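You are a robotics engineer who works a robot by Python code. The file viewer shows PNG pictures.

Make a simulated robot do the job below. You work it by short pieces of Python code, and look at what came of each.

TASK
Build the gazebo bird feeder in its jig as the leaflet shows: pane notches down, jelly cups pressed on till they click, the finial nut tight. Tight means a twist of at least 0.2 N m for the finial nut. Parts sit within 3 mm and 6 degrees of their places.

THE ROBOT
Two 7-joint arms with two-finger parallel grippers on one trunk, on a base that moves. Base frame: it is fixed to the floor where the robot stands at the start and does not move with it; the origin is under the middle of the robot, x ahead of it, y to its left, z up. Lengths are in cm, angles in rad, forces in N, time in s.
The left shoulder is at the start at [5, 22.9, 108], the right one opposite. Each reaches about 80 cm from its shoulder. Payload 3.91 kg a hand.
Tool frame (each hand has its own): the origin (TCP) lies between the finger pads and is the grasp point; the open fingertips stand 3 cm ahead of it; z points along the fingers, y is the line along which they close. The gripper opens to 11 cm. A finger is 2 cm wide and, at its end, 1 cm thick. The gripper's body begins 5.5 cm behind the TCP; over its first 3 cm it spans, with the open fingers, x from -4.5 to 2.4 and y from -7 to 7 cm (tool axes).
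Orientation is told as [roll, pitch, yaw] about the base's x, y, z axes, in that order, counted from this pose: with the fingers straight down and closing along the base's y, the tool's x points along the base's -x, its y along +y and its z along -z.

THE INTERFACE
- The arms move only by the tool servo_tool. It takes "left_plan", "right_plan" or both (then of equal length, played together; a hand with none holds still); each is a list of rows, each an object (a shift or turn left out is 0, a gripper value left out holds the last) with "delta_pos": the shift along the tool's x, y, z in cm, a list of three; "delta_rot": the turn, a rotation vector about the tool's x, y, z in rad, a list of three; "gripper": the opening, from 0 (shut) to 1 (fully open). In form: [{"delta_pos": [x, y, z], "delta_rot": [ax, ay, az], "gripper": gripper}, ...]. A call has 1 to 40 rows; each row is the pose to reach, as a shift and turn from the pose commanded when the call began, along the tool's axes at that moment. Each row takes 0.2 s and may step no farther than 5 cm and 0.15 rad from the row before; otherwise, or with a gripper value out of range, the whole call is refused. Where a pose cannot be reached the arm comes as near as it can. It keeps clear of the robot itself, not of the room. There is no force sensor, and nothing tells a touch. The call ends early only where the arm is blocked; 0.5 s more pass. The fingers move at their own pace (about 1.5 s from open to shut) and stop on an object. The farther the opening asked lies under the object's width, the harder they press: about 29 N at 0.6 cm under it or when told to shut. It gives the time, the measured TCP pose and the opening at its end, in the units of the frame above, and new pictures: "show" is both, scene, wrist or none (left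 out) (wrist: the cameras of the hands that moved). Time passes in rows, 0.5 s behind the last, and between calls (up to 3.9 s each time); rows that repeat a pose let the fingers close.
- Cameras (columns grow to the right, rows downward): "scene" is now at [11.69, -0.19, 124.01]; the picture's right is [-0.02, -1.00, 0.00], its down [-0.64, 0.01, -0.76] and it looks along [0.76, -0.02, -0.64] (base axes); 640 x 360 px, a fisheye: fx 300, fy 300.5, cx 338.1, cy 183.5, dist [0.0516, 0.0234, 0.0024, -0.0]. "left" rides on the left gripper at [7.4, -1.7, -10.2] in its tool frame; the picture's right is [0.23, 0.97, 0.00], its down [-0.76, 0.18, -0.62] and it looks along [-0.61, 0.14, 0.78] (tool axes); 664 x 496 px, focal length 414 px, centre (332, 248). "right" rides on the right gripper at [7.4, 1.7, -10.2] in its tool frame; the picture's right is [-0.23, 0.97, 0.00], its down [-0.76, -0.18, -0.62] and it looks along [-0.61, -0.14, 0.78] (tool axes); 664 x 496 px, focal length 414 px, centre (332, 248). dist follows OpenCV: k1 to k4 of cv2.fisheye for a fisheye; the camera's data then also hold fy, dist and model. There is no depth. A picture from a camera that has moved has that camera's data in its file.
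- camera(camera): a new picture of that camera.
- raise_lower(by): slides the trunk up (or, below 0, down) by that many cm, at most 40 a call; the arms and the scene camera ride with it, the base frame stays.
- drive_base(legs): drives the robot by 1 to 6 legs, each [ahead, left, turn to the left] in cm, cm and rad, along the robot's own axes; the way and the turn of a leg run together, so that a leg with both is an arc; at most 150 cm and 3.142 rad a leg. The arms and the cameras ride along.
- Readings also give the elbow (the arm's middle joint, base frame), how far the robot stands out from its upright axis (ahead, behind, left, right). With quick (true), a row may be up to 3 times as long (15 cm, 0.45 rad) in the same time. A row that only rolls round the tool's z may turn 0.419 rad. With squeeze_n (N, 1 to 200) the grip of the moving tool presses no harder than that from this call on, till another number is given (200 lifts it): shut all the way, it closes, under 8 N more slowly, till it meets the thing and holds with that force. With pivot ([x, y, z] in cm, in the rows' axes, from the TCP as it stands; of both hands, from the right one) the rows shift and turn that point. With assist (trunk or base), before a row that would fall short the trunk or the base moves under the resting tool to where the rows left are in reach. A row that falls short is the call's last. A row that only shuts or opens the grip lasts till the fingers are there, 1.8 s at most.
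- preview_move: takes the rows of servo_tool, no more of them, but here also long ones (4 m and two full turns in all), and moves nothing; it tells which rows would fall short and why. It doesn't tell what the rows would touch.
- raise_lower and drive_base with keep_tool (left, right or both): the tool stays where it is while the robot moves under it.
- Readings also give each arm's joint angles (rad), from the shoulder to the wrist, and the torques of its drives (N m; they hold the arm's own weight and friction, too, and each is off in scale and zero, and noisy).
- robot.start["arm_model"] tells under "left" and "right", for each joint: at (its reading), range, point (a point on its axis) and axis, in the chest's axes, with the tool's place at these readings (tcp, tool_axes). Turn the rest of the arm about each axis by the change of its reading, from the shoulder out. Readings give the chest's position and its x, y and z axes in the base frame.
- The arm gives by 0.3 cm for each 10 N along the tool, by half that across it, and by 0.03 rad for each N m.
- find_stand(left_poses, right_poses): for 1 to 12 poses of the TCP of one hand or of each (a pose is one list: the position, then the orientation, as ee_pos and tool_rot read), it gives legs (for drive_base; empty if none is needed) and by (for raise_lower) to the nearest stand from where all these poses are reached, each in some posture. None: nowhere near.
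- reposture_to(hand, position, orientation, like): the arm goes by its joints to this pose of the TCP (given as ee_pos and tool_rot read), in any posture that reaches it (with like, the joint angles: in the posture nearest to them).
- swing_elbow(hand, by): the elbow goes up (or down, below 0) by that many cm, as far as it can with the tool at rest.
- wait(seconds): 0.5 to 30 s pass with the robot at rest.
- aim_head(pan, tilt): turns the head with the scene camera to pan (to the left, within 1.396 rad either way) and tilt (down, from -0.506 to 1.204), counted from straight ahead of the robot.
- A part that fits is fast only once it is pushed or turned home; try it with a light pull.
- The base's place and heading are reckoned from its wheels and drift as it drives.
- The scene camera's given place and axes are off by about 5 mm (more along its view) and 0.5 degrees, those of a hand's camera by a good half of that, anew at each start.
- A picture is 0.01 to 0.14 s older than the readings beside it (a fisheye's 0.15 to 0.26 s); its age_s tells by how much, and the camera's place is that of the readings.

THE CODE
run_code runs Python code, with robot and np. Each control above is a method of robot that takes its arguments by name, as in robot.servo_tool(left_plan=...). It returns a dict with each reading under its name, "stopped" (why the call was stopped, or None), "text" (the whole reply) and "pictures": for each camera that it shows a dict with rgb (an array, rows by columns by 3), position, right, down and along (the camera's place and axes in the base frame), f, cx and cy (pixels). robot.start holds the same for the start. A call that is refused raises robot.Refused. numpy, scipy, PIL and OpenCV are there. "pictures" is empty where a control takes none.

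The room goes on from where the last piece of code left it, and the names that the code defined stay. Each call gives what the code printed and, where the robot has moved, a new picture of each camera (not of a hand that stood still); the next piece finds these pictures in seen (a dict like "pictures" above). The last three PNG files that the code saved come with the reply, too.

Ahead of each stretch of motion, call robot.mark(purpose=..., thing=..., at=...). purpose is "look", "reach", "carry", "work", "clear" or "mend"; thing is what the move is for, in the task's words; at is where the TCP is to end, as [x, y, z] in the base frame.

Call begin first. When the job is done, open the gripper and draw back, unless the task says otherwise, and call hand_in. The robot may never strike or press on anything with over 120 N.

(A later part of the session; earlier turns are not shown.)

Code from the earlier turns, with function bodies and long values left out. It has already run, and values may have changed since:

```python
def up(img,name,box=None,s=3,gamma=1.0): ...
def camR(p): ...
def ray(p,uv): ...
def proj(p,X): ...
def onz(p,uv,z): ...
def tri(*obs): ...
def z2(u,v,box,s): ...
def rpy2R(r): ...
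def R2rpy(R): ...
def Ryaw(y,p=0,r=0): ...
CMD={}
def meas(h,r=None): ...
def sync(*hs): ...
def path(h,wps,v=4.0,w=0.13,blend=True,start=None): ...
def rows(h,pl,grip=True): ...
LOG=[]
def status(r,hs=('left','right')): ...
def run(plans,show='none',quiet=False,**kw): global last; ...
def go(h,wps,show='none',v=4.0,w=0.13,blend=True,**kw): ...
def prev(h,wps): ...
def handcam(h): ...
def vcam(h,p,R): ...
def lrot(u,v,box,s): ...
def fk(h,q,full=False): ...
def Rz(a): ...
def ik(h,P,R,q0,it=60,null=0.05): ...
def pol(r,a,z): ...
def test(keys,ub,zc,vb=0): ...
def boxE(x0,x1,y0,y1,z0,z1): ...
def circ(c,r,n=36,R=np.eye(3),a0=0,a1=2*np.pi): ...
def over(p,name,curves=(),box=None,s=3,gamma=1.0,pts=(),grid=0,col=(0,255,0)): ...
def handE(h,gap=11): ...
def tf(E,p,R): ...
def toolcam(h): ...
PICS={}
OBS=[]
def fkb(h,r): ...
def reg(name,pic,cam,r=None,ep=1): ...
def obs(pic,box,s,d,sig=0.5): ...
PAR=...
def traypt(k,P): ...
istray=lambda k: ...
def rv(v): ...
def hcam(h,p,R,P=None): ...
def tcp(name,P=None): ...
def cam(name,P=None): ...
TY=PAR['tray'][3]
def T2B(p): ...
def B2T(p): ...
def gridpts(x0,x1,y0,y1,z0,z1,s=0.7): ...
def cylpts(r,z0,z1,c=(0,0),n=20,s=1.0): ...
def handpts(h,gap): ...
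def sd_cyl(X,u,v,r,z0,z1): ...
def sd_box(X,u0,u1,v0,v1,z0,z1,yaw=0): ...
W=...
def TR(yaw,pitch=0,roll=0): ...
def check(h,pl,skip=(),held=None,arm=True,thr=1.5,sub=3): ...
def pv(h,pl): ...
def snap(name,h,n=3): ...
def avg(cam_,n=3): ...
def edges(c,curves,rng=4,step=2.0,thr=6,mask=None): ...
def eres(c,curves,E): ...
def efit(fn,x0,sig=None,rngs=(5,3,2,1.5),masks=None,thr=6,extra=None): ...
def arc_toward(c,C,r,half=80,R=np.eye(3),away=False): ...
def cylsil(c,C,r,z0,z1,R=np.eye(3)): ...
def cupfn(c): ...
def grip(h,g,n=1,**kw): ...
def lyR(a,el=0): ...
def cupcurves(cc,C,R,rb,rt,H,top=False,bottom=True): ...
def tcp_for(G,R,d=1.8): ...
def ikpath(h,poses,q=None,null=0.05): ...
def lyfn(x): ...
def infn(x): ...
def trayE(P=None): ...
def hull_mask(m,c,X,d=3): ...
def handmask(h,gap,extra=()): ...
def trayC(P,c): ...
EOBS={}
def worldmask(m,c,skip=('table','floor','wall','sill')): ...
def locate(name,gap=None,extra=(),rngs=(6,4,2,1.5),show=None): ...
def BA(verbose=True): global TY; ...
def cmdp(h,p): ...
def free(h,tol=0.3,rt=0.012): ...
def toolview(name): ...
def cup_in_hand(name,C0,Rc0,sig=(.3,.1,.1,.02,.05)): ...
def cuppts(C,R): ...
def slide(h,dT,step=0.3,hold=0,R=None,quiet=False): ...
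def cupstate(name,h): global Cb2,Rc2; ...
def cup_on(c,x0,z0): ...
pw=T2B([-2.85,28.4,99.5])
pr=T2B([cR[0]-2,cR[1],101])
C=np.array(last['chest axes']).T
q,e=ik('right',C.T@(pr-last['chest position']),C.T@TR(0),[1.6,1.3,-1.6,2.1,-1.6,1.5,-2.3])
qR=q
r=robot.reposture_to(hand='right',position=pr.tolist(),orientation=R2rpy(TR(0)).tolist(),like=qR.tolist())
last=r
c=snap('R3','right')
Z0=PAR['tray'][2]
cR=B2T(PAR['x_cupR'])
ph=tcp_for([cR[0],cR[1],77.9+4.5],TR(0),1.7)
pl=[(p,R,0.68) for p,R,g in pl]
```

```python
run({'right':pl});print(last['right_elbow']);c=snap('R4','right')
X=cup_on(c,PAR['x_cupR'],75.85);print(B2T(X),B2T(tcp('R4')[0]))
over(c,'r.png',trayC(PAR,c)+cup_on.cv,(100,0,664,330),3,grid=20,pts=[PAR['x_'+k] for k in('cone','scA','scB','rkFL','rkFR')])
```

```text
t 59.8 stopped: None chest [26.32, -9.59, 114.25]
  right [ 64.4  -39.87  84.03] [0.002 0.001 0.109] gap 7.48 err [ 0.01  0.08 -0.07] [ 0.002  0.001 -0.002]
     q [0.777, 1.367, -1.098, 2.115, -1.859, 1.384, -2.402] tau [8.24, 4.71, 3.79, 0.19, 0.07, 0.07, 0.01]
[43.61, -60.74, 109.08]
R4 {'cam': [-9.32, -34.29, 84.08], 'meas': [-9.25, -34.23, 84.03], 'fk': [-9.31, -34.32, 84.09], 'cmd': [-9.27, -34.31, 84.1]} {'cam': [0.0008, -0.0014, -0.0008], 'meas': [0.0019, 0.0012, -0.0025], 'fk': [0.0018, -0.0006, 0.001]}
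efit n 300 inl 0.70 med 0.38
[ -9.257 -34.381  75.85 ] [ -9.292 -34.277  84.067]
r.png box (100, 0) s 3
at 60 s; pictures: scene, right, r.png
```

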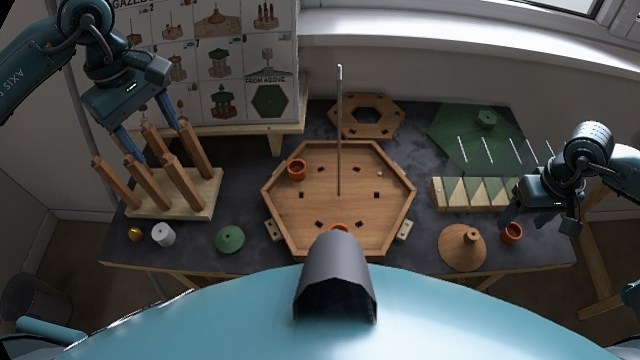

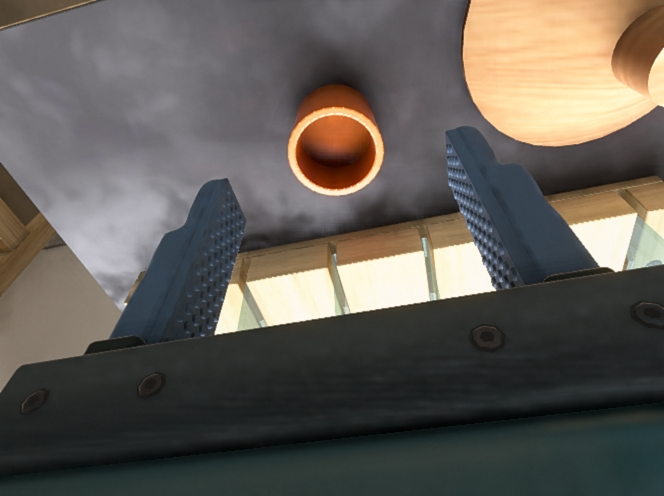

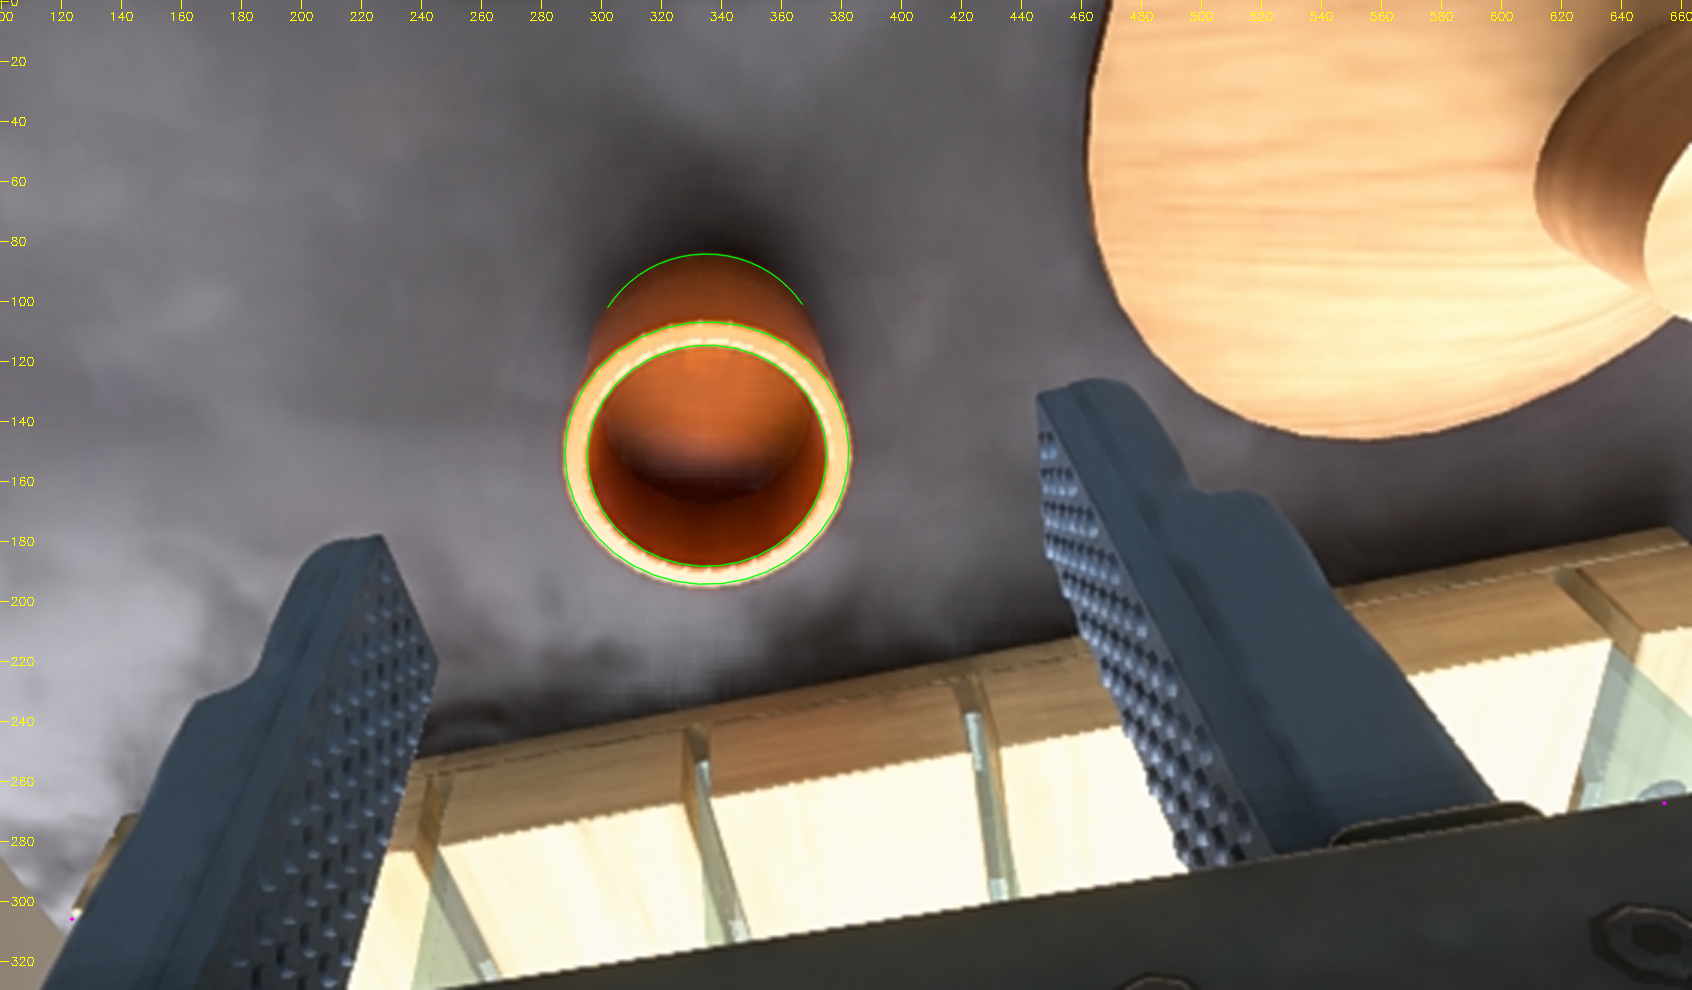

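```python
OBS.append(('R4','cupR',proj(c,X+[0,0,3.05]),0.4))
pg=CMD['right'][0]+Rz(TY)@[0.03,-0.08,-4.5]
pl=path('right',[dict(p=pg,v=1.2)])
robot.mark(purpose='reach',thing='jelly cup',at=pg.round(1).tolist())
run({'right':pl})
assert free('right')
grip('right',0.0);snap('R5','right');del W['cupR']
pt,Rt=tcp('R5');Cb,Rc=cup_in_hand('R5',Rt.T@(X-pt),Rt.T)
R3_=TR(-78);p_h=np.r_[traypt('p300',PAR)[:2],Z0+1.5]-R3_@Cb
pl=path('right',[dict(p=CMD['right'][0]+Rz(TY)@[-0.8,0.5,8.5],v=2.5),dict(p=T2B([-8,-17,88.3]),R=TR(-45)),dict(p=p_h+Rz(TY)@[-1,-2,3],R=R3_),dict(p=p_h+[0,0,1],v=2),dict(p=p_h,v=1)]);check('right',pl,held=cuppts(Cb,Rc),thr=2.5)
```

```text
t 61.1 stopped: None chest [26.32, -9.59, 114.25]
  right [ 64.38 -40.15  79.63] [0.002 0.    0.109] gap 7.48 err [-0.05 -0.12  0.03] [ 0.002  0.    -0.002]
     q [0.705, 1.319, -1.147, 2.042, -1.946, 1.29, -2.407] tau [7.45, 4.52, 3.67, 0.23, 0.0, 0.0, 0.0]
free [-0.04 -0.11  0.01] 0.0022
t 62.4 stopped: None chest [26.32, -9.59, 114.25]
  right [ 64.38 -40.14  79.62] [0.002 0.    0.109] gap 3.63 err [-0.05 -0.11  0.02] [ 0.002  0.    -0.002]
     q [0.705, 1.319, -1.147, 2.042, -1.946, 1.29, -2.407] tau [7.99, 4.63, 3.58, 0.36, 0.04, 0.09, -0.05]
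R5 {'cam': [-9.27, -34.35, 79.56], 'meas': [-9.3, -34.49, 79.62], 'fk': [-9.28, -34.49, 79.58], 'cmd': [-9.24, -34.39, 79.6]} {'cam': [0.0023, -0.0004, -0.0019], 'meas': [0.002, 0.0002, -0.0025], 'fk': [0.0021, -0.0002, -0.0007]}
efit n 363 inl 0.70 med 0.30
cup in hand [0.074 0.001 3.591] [ 0.004 -0.001 -1.   ] d [ 0.099 -0.056 -0.146 -0.003 -0.004]
right 18 rows; near: [(('held', 'table'), (0.6, 0)), (('held', 'rim5'), (0.72, 17)), (('cam', 'rod'), (0.81, 14)), (('fing', 'rim5'), (0.91, 17)), (('fing', 'table'), (1.2, 0)), (('held', 'floor'), (1.45, 17)), (('held', 'peg300'), (1.46, 17)), (('fing', 'peg300'), (1.71, 17)), (('fing', 'floor'), (2.05, 17)), (('bump', 'pane2'), (2.19, 0))] joint margin 0.29 [ 1.24  0.43 -1.5   1.49 -1.86  1.48 -0.71]
at 62 s; pictures: scene, right
```

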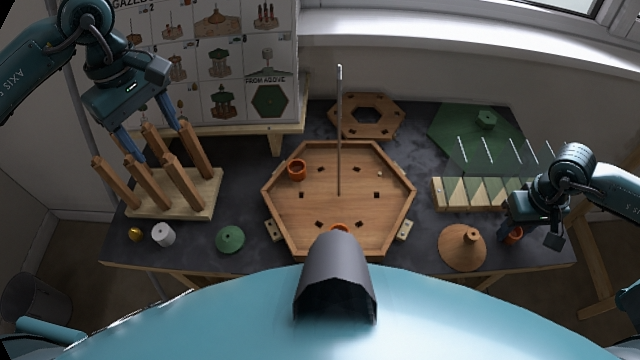

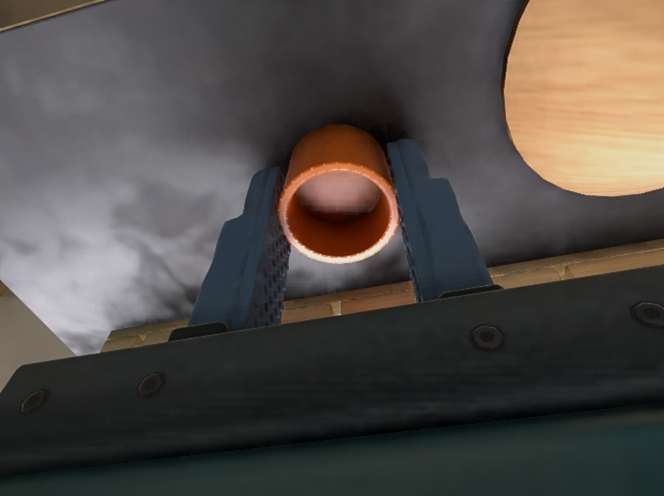

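```python
pl=path('right',[dict(p=CMD['right'][0]+Rz(TY)@[-0.8,0.5,8.5],v=2.5),dict(p=T2B([-7,-18,88.5]),R=TR(-45)),dict(p=p_h+Rz(TY)@[0.8,-4.5,3.5],R=R3_),dict(p=p_h+Rz(TY)@[0.1,0,1],v=2),dict(p=p_h,v=1)]);check('right',pl,held=cuppts(Cb,Rc),thr=2.5)
robot.mark(purpose='carry',thing='jelly cup',at=p_h.round(1).tolist())
run({'right':pl});Cb2,Rc2=Cb,Rc;c=cupstate('R6','right');print(B2T(traypt('p300',PAR)),last['right_elbow'])
over(c,'r.png',trayC(PAR,c)+tf(cup_in_hand.cv,*tcp('R6')),(0,0,664,360),2.5)
```

```text
right 19 rows; near: [(('held', 'table'), (0.6, 0)), (('held', 'rim5'), (0.72, 18)), (('fing', 'rim5'), (0.91, 18)), (('fing', 'table'), (1.2, 0)), (('held', 'floor'), (1.45, 18)), (('held', 'peg300'), (1.46, 18)), (('fing', 'peg300'), (1.71, 18)), (('body', 'pane0'), (1.74, 12)), (('fing', 'floor'), (2.05, 18)), (('held', 'pane0'), (2.11, 11))] joint margin 0.30 [ 1.26  0.43 -1.52  1.49 -1.85  1.47 -0.71]
t 66.6 stopped: None chest [26.32, -9.51, 114.29]
  right [ 75.72 -12.84  82.74] [ 0.001 -0.002 -1.248] gap 3.63 err [ 0.08 -0.05 -0.01] [-0.002 -0.002  0.003]
     q [1.009, 0.379, -1.162, 1.492, -2.105, 1.686, -0.806] tau [14.84, 0.41, 3.74, 1.18, 0.06, -0.06, -0.11]
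R6 {'cam': [5.15, -8.54, 82.77], 'meas': [4.98, -8.61, 82.74], 'fk': [4.95, -8.57, 82.73], 'cmd': [4.91, -8.55, 82.75]} {'cam': [0.0014, -0.0012, 0.0042], 'meas': [-0.0016, -0.0016, 0.0028], 'fk': [0.001, -0.0005, 0.0021]}
efit n 425 inl 0.92 med 0.12
R6 e [-0.152  0.007  0.073  0.001  0.002 -0.004] sd [0.007 0.009 0.008] tcp [ 4.88 -8.55 82.82] off cmd [-0.03  0.    0.07] [ 0.002  0.001 -0.001]
efit n 368 inl 0.84 med 0.27
cup in hand [ 0.068 -0.001  3.618] [-0.003  0.002 -1.   ] d [-0.006 -0.003  0.027  0.003  0.007]
>>> bottom [ 4.862 -8.477 79.2  ] above floor 1.54 axis [ 0.003 -0.004  1.   ]
[ 4.894 -8.477 78.415] [60.07, -38.59, 99.55]
r.png box (0, 0) s 2.5
at 67 s; pictures: scene, right, r.png
```

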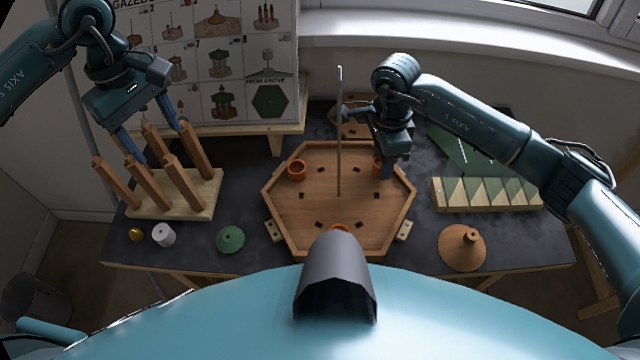

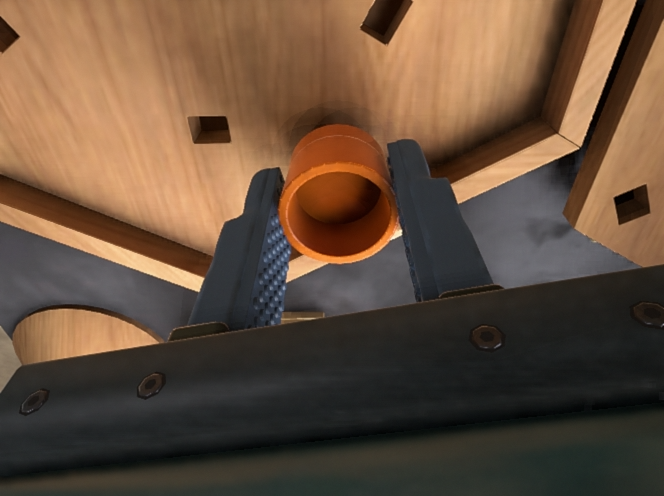

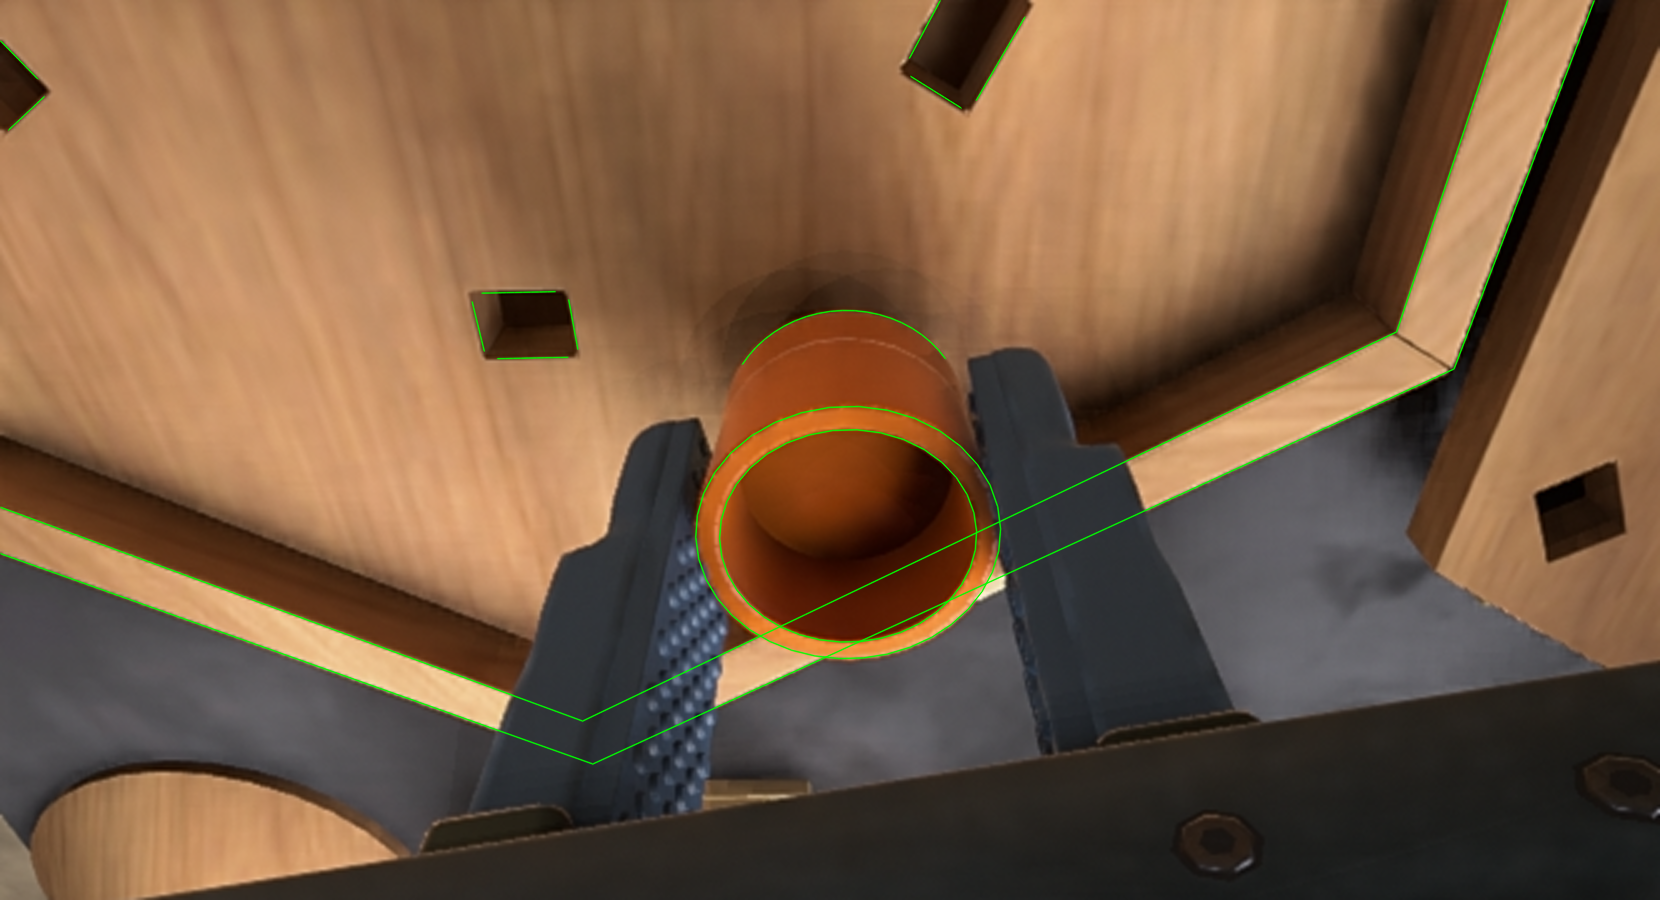

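```python
robot.mark(purpose='work',thing='jelly cup',at=(CMD['right'][0]-[0,0,1.55]).round(1).tolist())
slide('right',[0.03,0.0,-2.3],0.3,hold=1);c=cupstate('R7','right')
b=B2T(tcp('R7')[0]+tcp('R7')[1]@Cb2)
if b[2]-Z0<0.15:
    slide('right',[0,0,0.76+0.4],0.39);c=cupstate('R8','right')
for n in('R7','R8'):EOBS.pop(n,None)
```

```text
t 68.5 stopped: None chest [26.08, -9.55, 114.35]
  right [ 75.67 -12.71  81.37] [ 0.003  0.    -1.246] gap 3.63 err [0.   0.07 0.92] [ 0.001 -0.003  0.005]
     q [0.991, 0.374, -1.178, 1.464, -2.121, 1.649, -0.82] tau [8.42, 0.78, 1.06, -0.57, -0.32, -0.66, -0.09]
R7 {'cam': [4.98, -8.59, 81.36], 'meas': [4.95, -8.48, 81.37], 'fk': [4.85, -8.59, 81.25], 'cmd': [4.94, -8.55, 80.45]} {'cam': [0.0014, -0.0029, 0.0049], 'meas': [0.001, -0.0028, 0.0048], 'fk': [0.0021, -0.0021, 0.0029]}
efit n 476 inl 0.84 med 0.13
R7 e [-0.036  0.048  0.007  0.     0.001 -0.001] sd [0.007 0.007 0.008] tcp [ 4.9  -8.5  81.33] off cmd [-0.04  0.05  0.88] [ 0.002 -0.002  0.003]
efit n 367 inl 0.82 med 0.31
cup in hand [ 0.052 -0.009  3.636] [ 0.     0.004 -1.   ] d [-0.016 -0.008  0.018  0.002 -0.003]
>>> bottom [ 4.885 -8.444 77.698] above floor 0.04 axis [ 0.002 -0.     1.   ]
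t 69.5 stopped: None chest [26.32, -9.7, 114.36]
  right [ 75.69 -12.69  81.36] [ 0.003 -0.003 -1.248] gap 3.63 err [ 0.02  0.09 -0.25] [-0.002 -0.004  0.003]
     q [0.995, 0.377, -1.18, 1.477, -2.119, 1.656, -0.812] tau [17.66, -0.37, 4.42, 1.12, -0.07, 0.23, 0.03]
R8 {'cam': [4.93, -8.51, 81.43], 'meas': [4.97, -8.46, 81.36], 'fk': [4.86, -8.72, 81.47], 'cmd': [4.94, -8.55, 81.61]} {'cam': [-0.0025, -0.0019, 0.0033], 'meas': [-0.0019, -0.0038, 0.0028], 'fk': [-0.0005, -0.0029, 0.0047]}
efit n 474 inl 0.93 med 0.12
R8 e [-0.008  0.062 -0.092  0.003  0.005 -0.002] sd [0.006 0.007 0.007] tcp [ 4.92 -8.5  81.33] off cmd [-0.02  0.05 -0.28] [0.002 0.002 0.002]
efit n 365 inl 0.82 med 0.29
cup in hand [ 0.055 -0.007  3.631] [ 0.001  0.005 -1.   ] d [ 0.002  0.002 -0.005  0.001 -0.001]
>>> bottom [ 4.893 -8.442 77.697] above floor 0.04 axis [0.006 0.    1.   ]
at 69 s; pictures: scene, right
```

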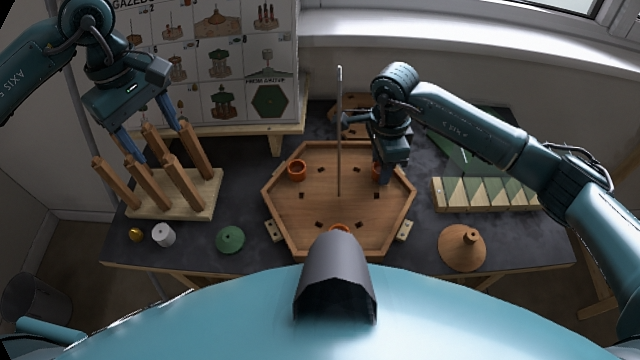

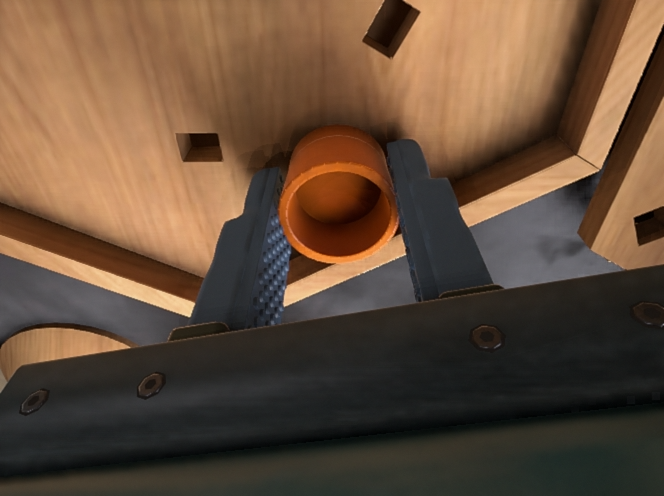

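```python
slide('right',[0,0,-0.35],0.35,quiet=True)
W['cup300']=('c',*pol(9.78,300,0)[:2],1.9,77,80.8);del W['peg300']
robot.mark(purpose='clear',thing='jelly cup',at=(CMD['right'][0]+[0,0,4]).round(1).tolist())
grip('right',0.48,quiet=True);snap('R9','right');locate('R9');EOBS.pop('R9')
ZT=75.95
def conecv(c,x,which):
    C=np.r_[x[:2],0];z=lambda v:C+[0,0,v]
    d=dict(base=circ(z(x[2]),x[3],48),top=circ(z(x[4]),x[5],24),hole=circ(z(x[4]),x[6],16),neck=arc_toward(c,z(x[7]),x[5],70),far=arc_toward(c,z(x[2]),x[3],100,away=True),near=arc_toward(c,z(x[2]),x[3],100))
    return [d[k] for k in which]
views=[(cam('R3'),['base','top','hole','neck']),(cam('R4'),['base','neck']),(cam('R0'),['near','top','hole','neck']),(cam('R5'),['base']),(cam('S2'),['near','top'])]
ms=[handmask('right',11),handmask('right',7.5),handmask('right',11),handmask('right',3.6),None]
x0=[*PAR['x_cone'][:2],76.3,4.8,82,1.2,0.37,80.1]
xc=efit(lambda x:[(c,conecv(c,x,w)) for c,w in views],x0,rngs=(8,5,3,2),masks=ms);print(xc,B2T([*xc[:2],0]),efit.sd)
over(views[0][0],'r.png',conecv(views[0][0],xc,views[0][1]),(380,0,580,100),6)
over(views[2][0],'l.png',conecv(views[2][0],xc,views[2][1]),(320,200,450,320),6)
c=cam('L8');over(c,'a.png',conecv(c,xc,['base','top','neck']),(40,40,220,200),5)
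```

```text
R9 {'cam': [5.04, -8.59, 81.33], 'meas': [4.94, -8.64, 81.34], 'fk': [4.86, -8.66, 81.34], 'cmd': [4.94, -8.55, 81.26]} {'cam': [0.0024, -0.0016, 0.0037], 'meas': [0.001, -0.0028, 0.0048], 'fk': [0.0032, 0.0003, 0.0044]}
efit n 472 inl 0.82 med 0.13
R9 e [-0.035  0.129  0.003 -0.001  0.003 -0.003] sd [0.007 0.008 0.007] tcp [ 4.93 -8.49 81.34] off cmd [-0.01  0.06  0.08] [0.001 0.002 0.001]
efit n 709 inl 0.73 med 0.35
[ 61.49  -29.622  76.313   4.996  82.043   1.214   0.335  79.913] [-11.01  -23.719   0.   ] [0.006 0.007 0.013 0.004 0.02  0.006 0.012 0.017]
r.png box (380, 0) s 6
l.png box (320, 200) s 6
a.png box (40, 40) s 5
at 71 s; pictures: scene, right, r.png, l.png, a.png
```

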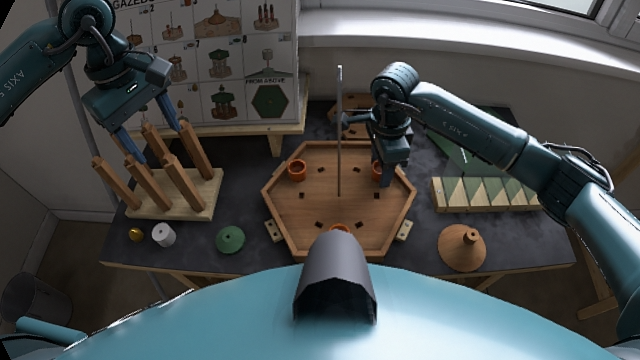

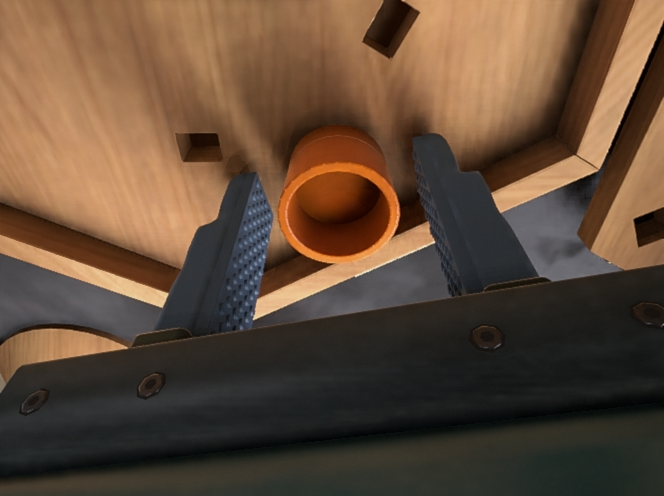

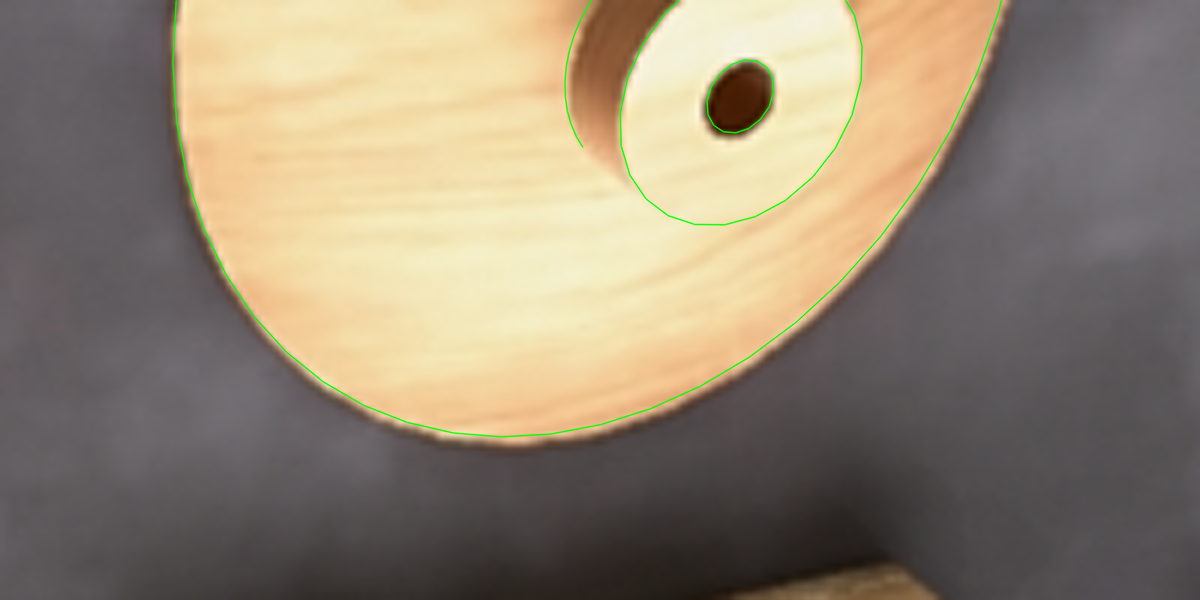

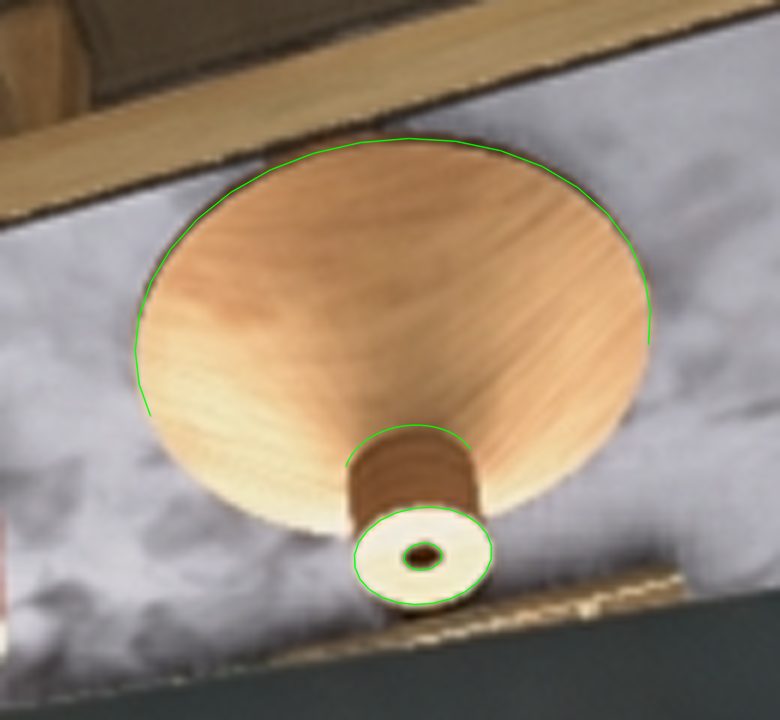

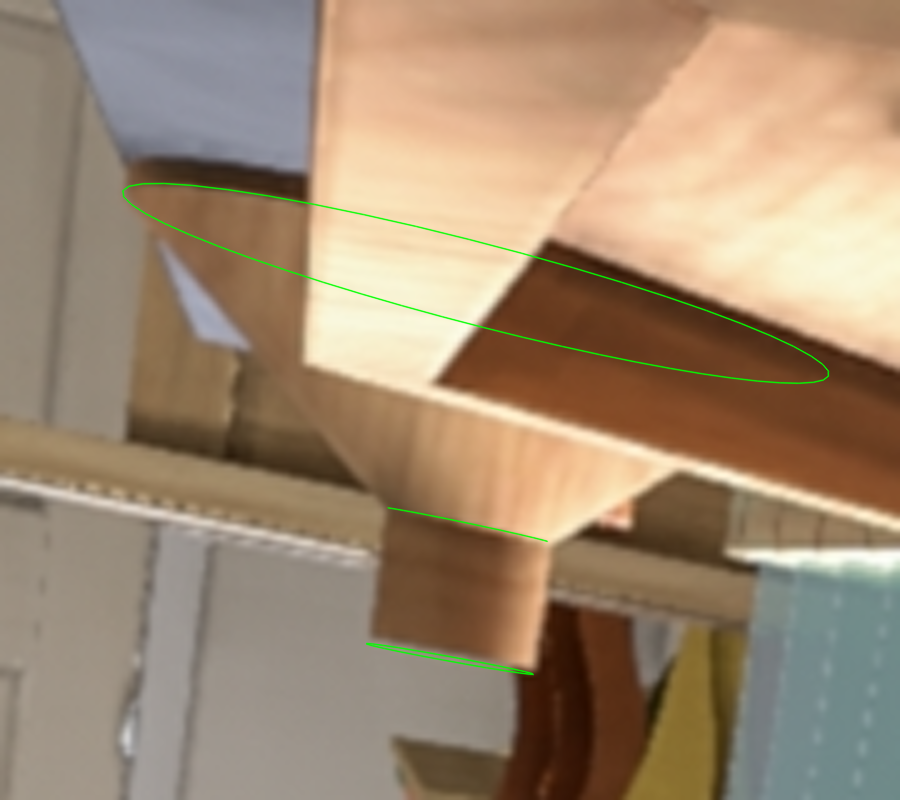

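```python
def rodcv(c,x,z0,z1): # x: base u,v offset, slope u,v, radius
    ax=Rz(TY)@[x[2],x[3],1];R=rv(np.cross([0,0,1],ax));return cylsil(c,T2B([x[0],x[1],Z0]),x[4],z0,z1,R)
vs=[(cam('L8'),0.3,3),(cam('L10'),0.5,5),(cam('S2'),1,26),(cam('S1'),1,26)]
xr=efit(lambda x:[(c,rodcv(c,x,a,b)) for c,a,b in vs[:2]],[0,0,0,0,0.25],[.1,.1,.002,.002,.1],rngs=(3,2,1.5));print(xr)
cC=B2T([*xc[:2],0]);GC=np.r_[cC[:2],81.15];DG=2.4
W['cone']=('c',*cC[:2],5,75,76.3);W['cone2']=('c',*cC[:2],3.1,75,78.2);W['cone3']=('c',*cC[:2],1.8,75,79.4);W['coneneck']=('c',*cC[:2],1.2,75,82)
for yaw in(20,35,50,65):
  for pt in(-40,):
    Rk=TR(yaw,pt);pg=tcp_for(GC,Rk,DG);pa=pg-Rk[:,2]*5
    pl=path('right',[dict(p=CMD['right'][0]+[0,0,4.5]),dict(p=T2B([3,-12,97])),dict(p=T2B([-12,-24,97]),R=TR(-10,-15)),dict(p=pa,R=Rk),dict(p=pg),dict(p=pg+[0,0,8]),dict(p=tcp_for([-3,-7,113.5],Rk,DG)),dict(p=tcp_for([0,0,113.5],Rk,DG)),dict(p=tcp_for([0,0,83],Rk,DG))],v=5,w=0.2)
    print(yaw,pt,ikpath('right',pl,null=0.02),ikpath('right',pl[:-18],null=0.02))
```

```text
efit n 122 inl 0.90 med 0.16
[-0.09   0.017 -0.     0.001  0.265]
20 -40 ('err 15.22 marg 0.00', array([ 1.41,  0.4 , -1.94,  2.06, -2.65,  1.23, -1.51])) ('err 14.60 marg 0.00', array([ 1.1 ,  1.64, -1.75,  2.51, -2.75,  0.94, -1.96]))
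35 -40 ('err 10.96 marg 0.00', array([ 1.29,  0.54, -1.8 ,  2.07, -2.64,  1.05, -1.91])) ('err 10.96 marg 0.00', array([ 1.1 ,  1.72, -1.73,  2.51, -2.53,  0.67, -2.38]))
50 -40 ('err 7.61 marg 0.00', array([ 1.15,  0.64, -1.62,  2.03, -2.46,  0.89, -2.4 ])) ('err 7.61 marg 0.00', array([ 1.07,  1.74, -1.64,  2.49, -2.08,  0.53, -2.97]))
65 -40 ('err 27.91 marg 0.00', array([ 1.23,  0.67, -1.68,  1.95, -2.13,  0.7 , -2.84])) ('err 17.30 marg 0.00', array([ 1.05,  1.71, -1.57,  2.37, -1.59,  0.57, -3.  ]))
at 71 s; pictures: none, as the robot has not moved
```

```python
for yaw in(-110,-120,-130,-140):
  for pt in(54,):
    Rk=TR(yaw,pt);pg=tcp_for(GC,Rk,DG);pa=pg-Rk[:,2]*4.5
    pl=path('right',[dict(p=CMD['right'][0]+[0,0,4.5]),dict(p=T2B([3,-12,97])),dict(p=T2B([-12,-24,97]),R=TR(-100,20)),dict(p=pa,R=Rk),dict(p=pg),dict(p=pg+[0,0,8]),dict(p=tcp_for([-3,-7,113.5],Rk,DG)),dict(p=tcp_for([0,0,113.5],Rk,DG)),dict(p=tcp_for([0,0,83],Rk,DG))],v=5,w=0.2)
    print(yaw,pt,ikpath('right',pl,null=0.02),ikpath('right',pl[:-18],null=0.02))
print(last['right_elbow'])
```

```text
-110 54 ('err 0.00 marg 0.15', array([ 0.89,  0.75, -1.37,  1.92, -2.  ,  0.53, -0.15])) ('err 0.00 marg 0.15', array([ 0.81,  1.69, -1.33,  2.23, -1.03,  0.62, -1.22]))
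-120 54 ('err 0.00 marg 0.06', array([ 0.78,  0.74, -1.29,  2.  , -2.41,  0.62,  0.25])) ('err 0.00 marg 0.13', array([ 0.8 ,  1.74, -1.34,  2.32, -1.19,  0.51, -0.99]))
-130 54 ('err 22.20 marg 0.00', array([-1.15,  2.57,  0.63,  2.14, -0.31, -0.71, -0.97])) ('err 0.00 marg 0.09', array([ 0.78,  1.78, -1.48,  2.37, -1.27,  0.24, -0.9 ]))
-140 54 ('err 11.27 marg 0.00', array([ 0.89,  0.67, -1.52,  2.11, -2.86,  0.9 ,  1.05])) ('err 0.00 marg 0.04', array([ 0.78,  1.8 , -1.49,  2.47, -1.98,  0.24, -0.14]))
[59.92, -38.28, 99.03]
at 71 s; pictures: none, as the robot has not moved
```

```python
Rk=TR(-112,54);pg=tcp_for(GC,Rk,DG);pa=pg-Rk[:,2]*3.8
pl=path('right',[dict(p=CMD['right'][0]+[0,0,4.2],v=1.5),dict(p=T2B([4,-13.5,89]),R=TR(-80,3)),dict(p=T2B([-9,-15.5,90.5]),R=TR(-100,18)),dict(p=pa+[0,0,3],R=Rk),dict(p=pa,v=1.5)])
pl=[(p,R,0.48 if i<4 else 0.55) for i,(p,R,g) in enumerate(pl)]
check('right',pl,thr=2.5);pv('right',pl)
```

```text
right 16 rows; near: [(('fing', 'rim5'), (0.45, 0)), (('fing', 'cup300'), (0.71, 0)), (('fing', 'floor'), (0.8, 0)), (('fing', 'jig300'), (2.14, 0)), (('cam', 'rod'), (2.28, 3))] joint margin 0.19 [ 0.69  1.66 -1.44  2.11 -0.48  0.47 -1.83]
every row is in reach
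at 71 s; pictures: scene
```

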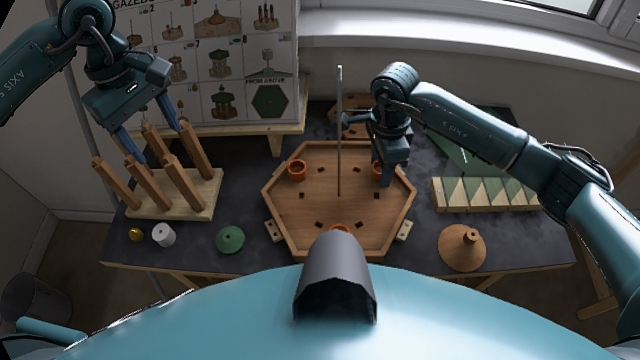

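```python
robot.mark(purpose='reach',thing='cone',at=pg.round(1).tolist())
run({'right':pl});print(last['right_elbow']);c=snap('R10','right');c=locate('R10')
wh=['base','top','hole','neck']
m=handmask('right',last['right_finger_gap'])
x=efit(lambda x:[(c,conecv(c,np.r_[x,xc[2:]],wh))],xc[:2],masks=[m]);print(B2T([*x,0]))
over(c,'r.png',trayC(PAR,c)+conecv(c,np.r_[x,xc[2:]],wh)+rodcv(c,[0,0,0,0,0.26],0,29),(0,0,664,360),2.8)
```

```text
t 74.4 stopped: None chest [26.29, -9.7, 114.38]
  right [ 60.29 -34.53  84.72] [-0.007  0.94  -1.85 ] gap 6.0 err [ 0.15 -0.08 -0.07] [-0.001  0.005 -0.   ]
     q [0.379, 1.67, -1.148, 2.103, -0.408, 0.469, -1.894] tau [4.4, 6.66, 3.22, 0.49, 0.35, 0.3, -0.01]
[37.78, -62.44, 115.82]
R10 {'cam': [-12.86, -28.54, 84.79], 'meas': [-12.75, -28.47, 84.72], 'fk': [-12.83, -28.63, 84.85], 'cmd': [-12.89, -28.37, 84.79]} {'cam': [-0.0009, 0.0034, -0.0002], 'meas': [-0.0013, 0.0046, -0.0001], 'fk': [-0.0007, 0.0026, -0.001]}
code19:36: RuntimeWarning: Mean of empty slice.
  n=sum(len(E) for E in Es);r=s.fun[:n];print('efit n',n,'inl %.2f'%(abs(r)<0.7).mean(),'med %.2f'%np.median(abs(r)))
numpy/_core/_methods.py:144: RuntimeWarning: invalid value encountered in scalar divide
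  ret = ret.dtype.type(ret / rcount)
numpy/_core/fromnumeric.py:3860: RuntimeWarning: Mean of empty slice.
  return _methods._mean(a, axis=axis, dtype=dtype,
efit n 0 inl nan med nan
R10 e [0. 0. 0. 0. 0. 0.] sd [0.1 0.1 0.1] tcp [-12.81 -28.54  84.79] off cmd [ 0.08 -0.17 -0.01] [-0.001  0.004 -0.   ]
efit n 343 inl 0.70 med 0.25
[-10.97  -23.756   0.   ]
r.png box (0, 0) s 2.8
at 74 s; pictures: scene, right, r.png
```

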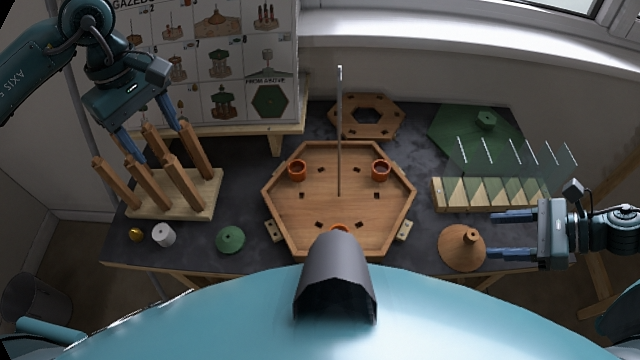

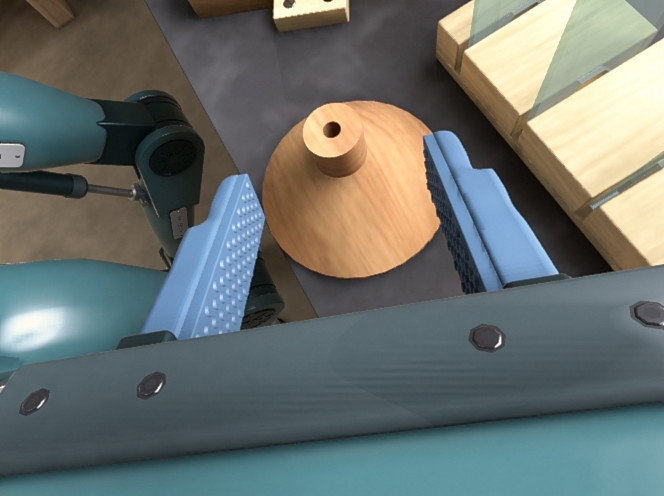

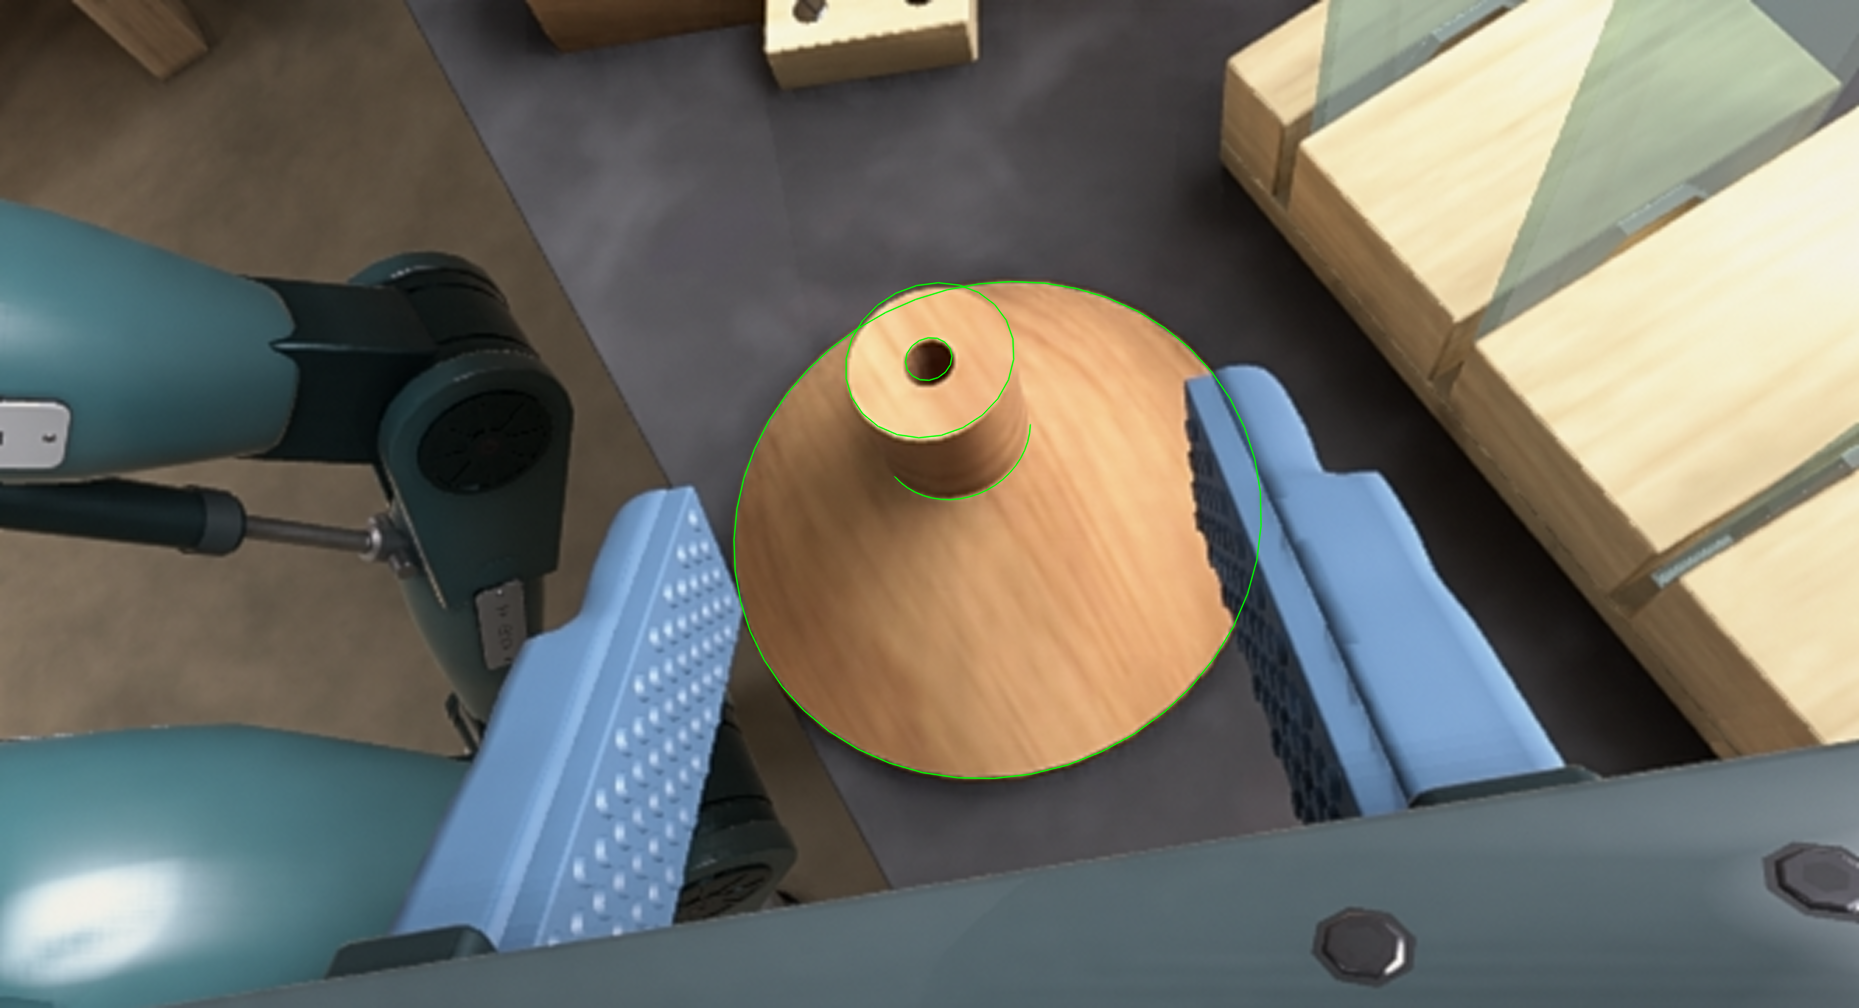

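```python
EOBS.pop('R10',None);OBS.append(('R10','cone',np.array(z2(930,362,(0,0),2.8)),0.5))
xc[:2]=x;cC=B2T([*xc[:2],0]);GC=np.r_[cC[:2],81.15]
pg=tcp_for(GC,Rk,DG)-Rz(TY)@[0.06,-0.12,0]
pl=path('right',[dict(p=pg,v=1.1)]);check('right',pl)
run({'right':pl});assert free('right')
grip('right',0.0);c=snap('R11','right')
def cone_in_hand(name,C0,Rc0,sig=(.2,.1,.2,.02,.02)):
    ct=toolview(name);h=PICS[name]['cam'];m=handmask(h,last[h+'_finger_gap'])
    def mk(x): return C0+x[:3],rv(Rc0@[x[3],x[4],0])@Rc0
    def fn(x):
        C,R=mk(x);z=lambda v:C+R[:,2]*(v-ZT)
        return [(ct,[circ(z(xc[2]),xc[3],60,R),circ(z(xc[4]),xc[5],24,R),circ(z(xc[4]),0.35,16,R),arc_toward(ct,z(xc[7]),xc[5],60,R)])]
    x=efit(fn,np.zeros(5),sig,masks=[m]);C,R=mk(x);print('cone in hand',C,R[:,2],'d',x,'sd',efit.sd);cone_in_hand.cv=fn(x)[0][1];return C,R
pt,Rt=tcp('R11');Ck,Rck=cone_in_hand('R11',Rt.T@(T2B([*cC[:2],ZT])-pt),Rt.T)
over(toolview('R11'),'r.png',cone_in_hand.cv,(160,60,520,360),4)
```

```text
right 5 rows; near: [(('fing', 'cone3'), (1.31, 4))] joint margin 0.41 [ 0.35  1.54 -1.12  2.09 -0.63  0.39 -1.7 ]
t 75.7 stopped: None chest [26.3, -9.71, 114.38]
  right [ 60.98 -31.33  82.66] [ 0.002  0.943 -1.84 ] gap 6.0 err [0.04 0.08 0.1 ] [ 0.    -0.001  0.003]
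     q [0.358, 1.541, -1.126, 2.093, -0.611, 0.387, -1.724] tau [6.05, 5.9, 3.25, 0.56, 0.36, 0.31, -0.03]
free [ 0.01 -0.03  0.08] 0.004
t 76.7 stopped: None chest [26.3, -9.7, 114.38]
  right [ 60.99 -31.33  82.67] [ 0.002  0.943 -1.84 ] gap 2.24 err [0.05 0.08 0.11] [ 0.    -0.001  0.003]
     q [0.358, 1.541, -1.126, 2.093, -0.611, 0.387, -1.723] tau [5.36, 5.86, 3.1, 0.56, 0.39, 0.23, -0.07]
R11 {'cam': [-11.74, -25.46, 82.65], 'meas': [-11.7, -25.36, 82.67], 'fk': [-11.79, -25.57, 82.62], 'cmd': [-11.76, -25.44, 82.56]} {'cam': [0.0002, -0.0025, -0.0008], 'meas': [0.0002, -0.0013, 0.0026], 'fk': [0.002, -0.0027, -0.0009]}
efit n 247 inl 0.92 med 0.25
cone in hand [-4.276 -0.005  5.584] [ 0.805 -0.002 -0.593] d [ 0.051 -0.07   0.138  0.006 -0.006] sd [0.014 0.005 0.027 0.001 0.002]
r.png box (160, 60) s 4
at 77 s; pictures: scene, right, r.png
```

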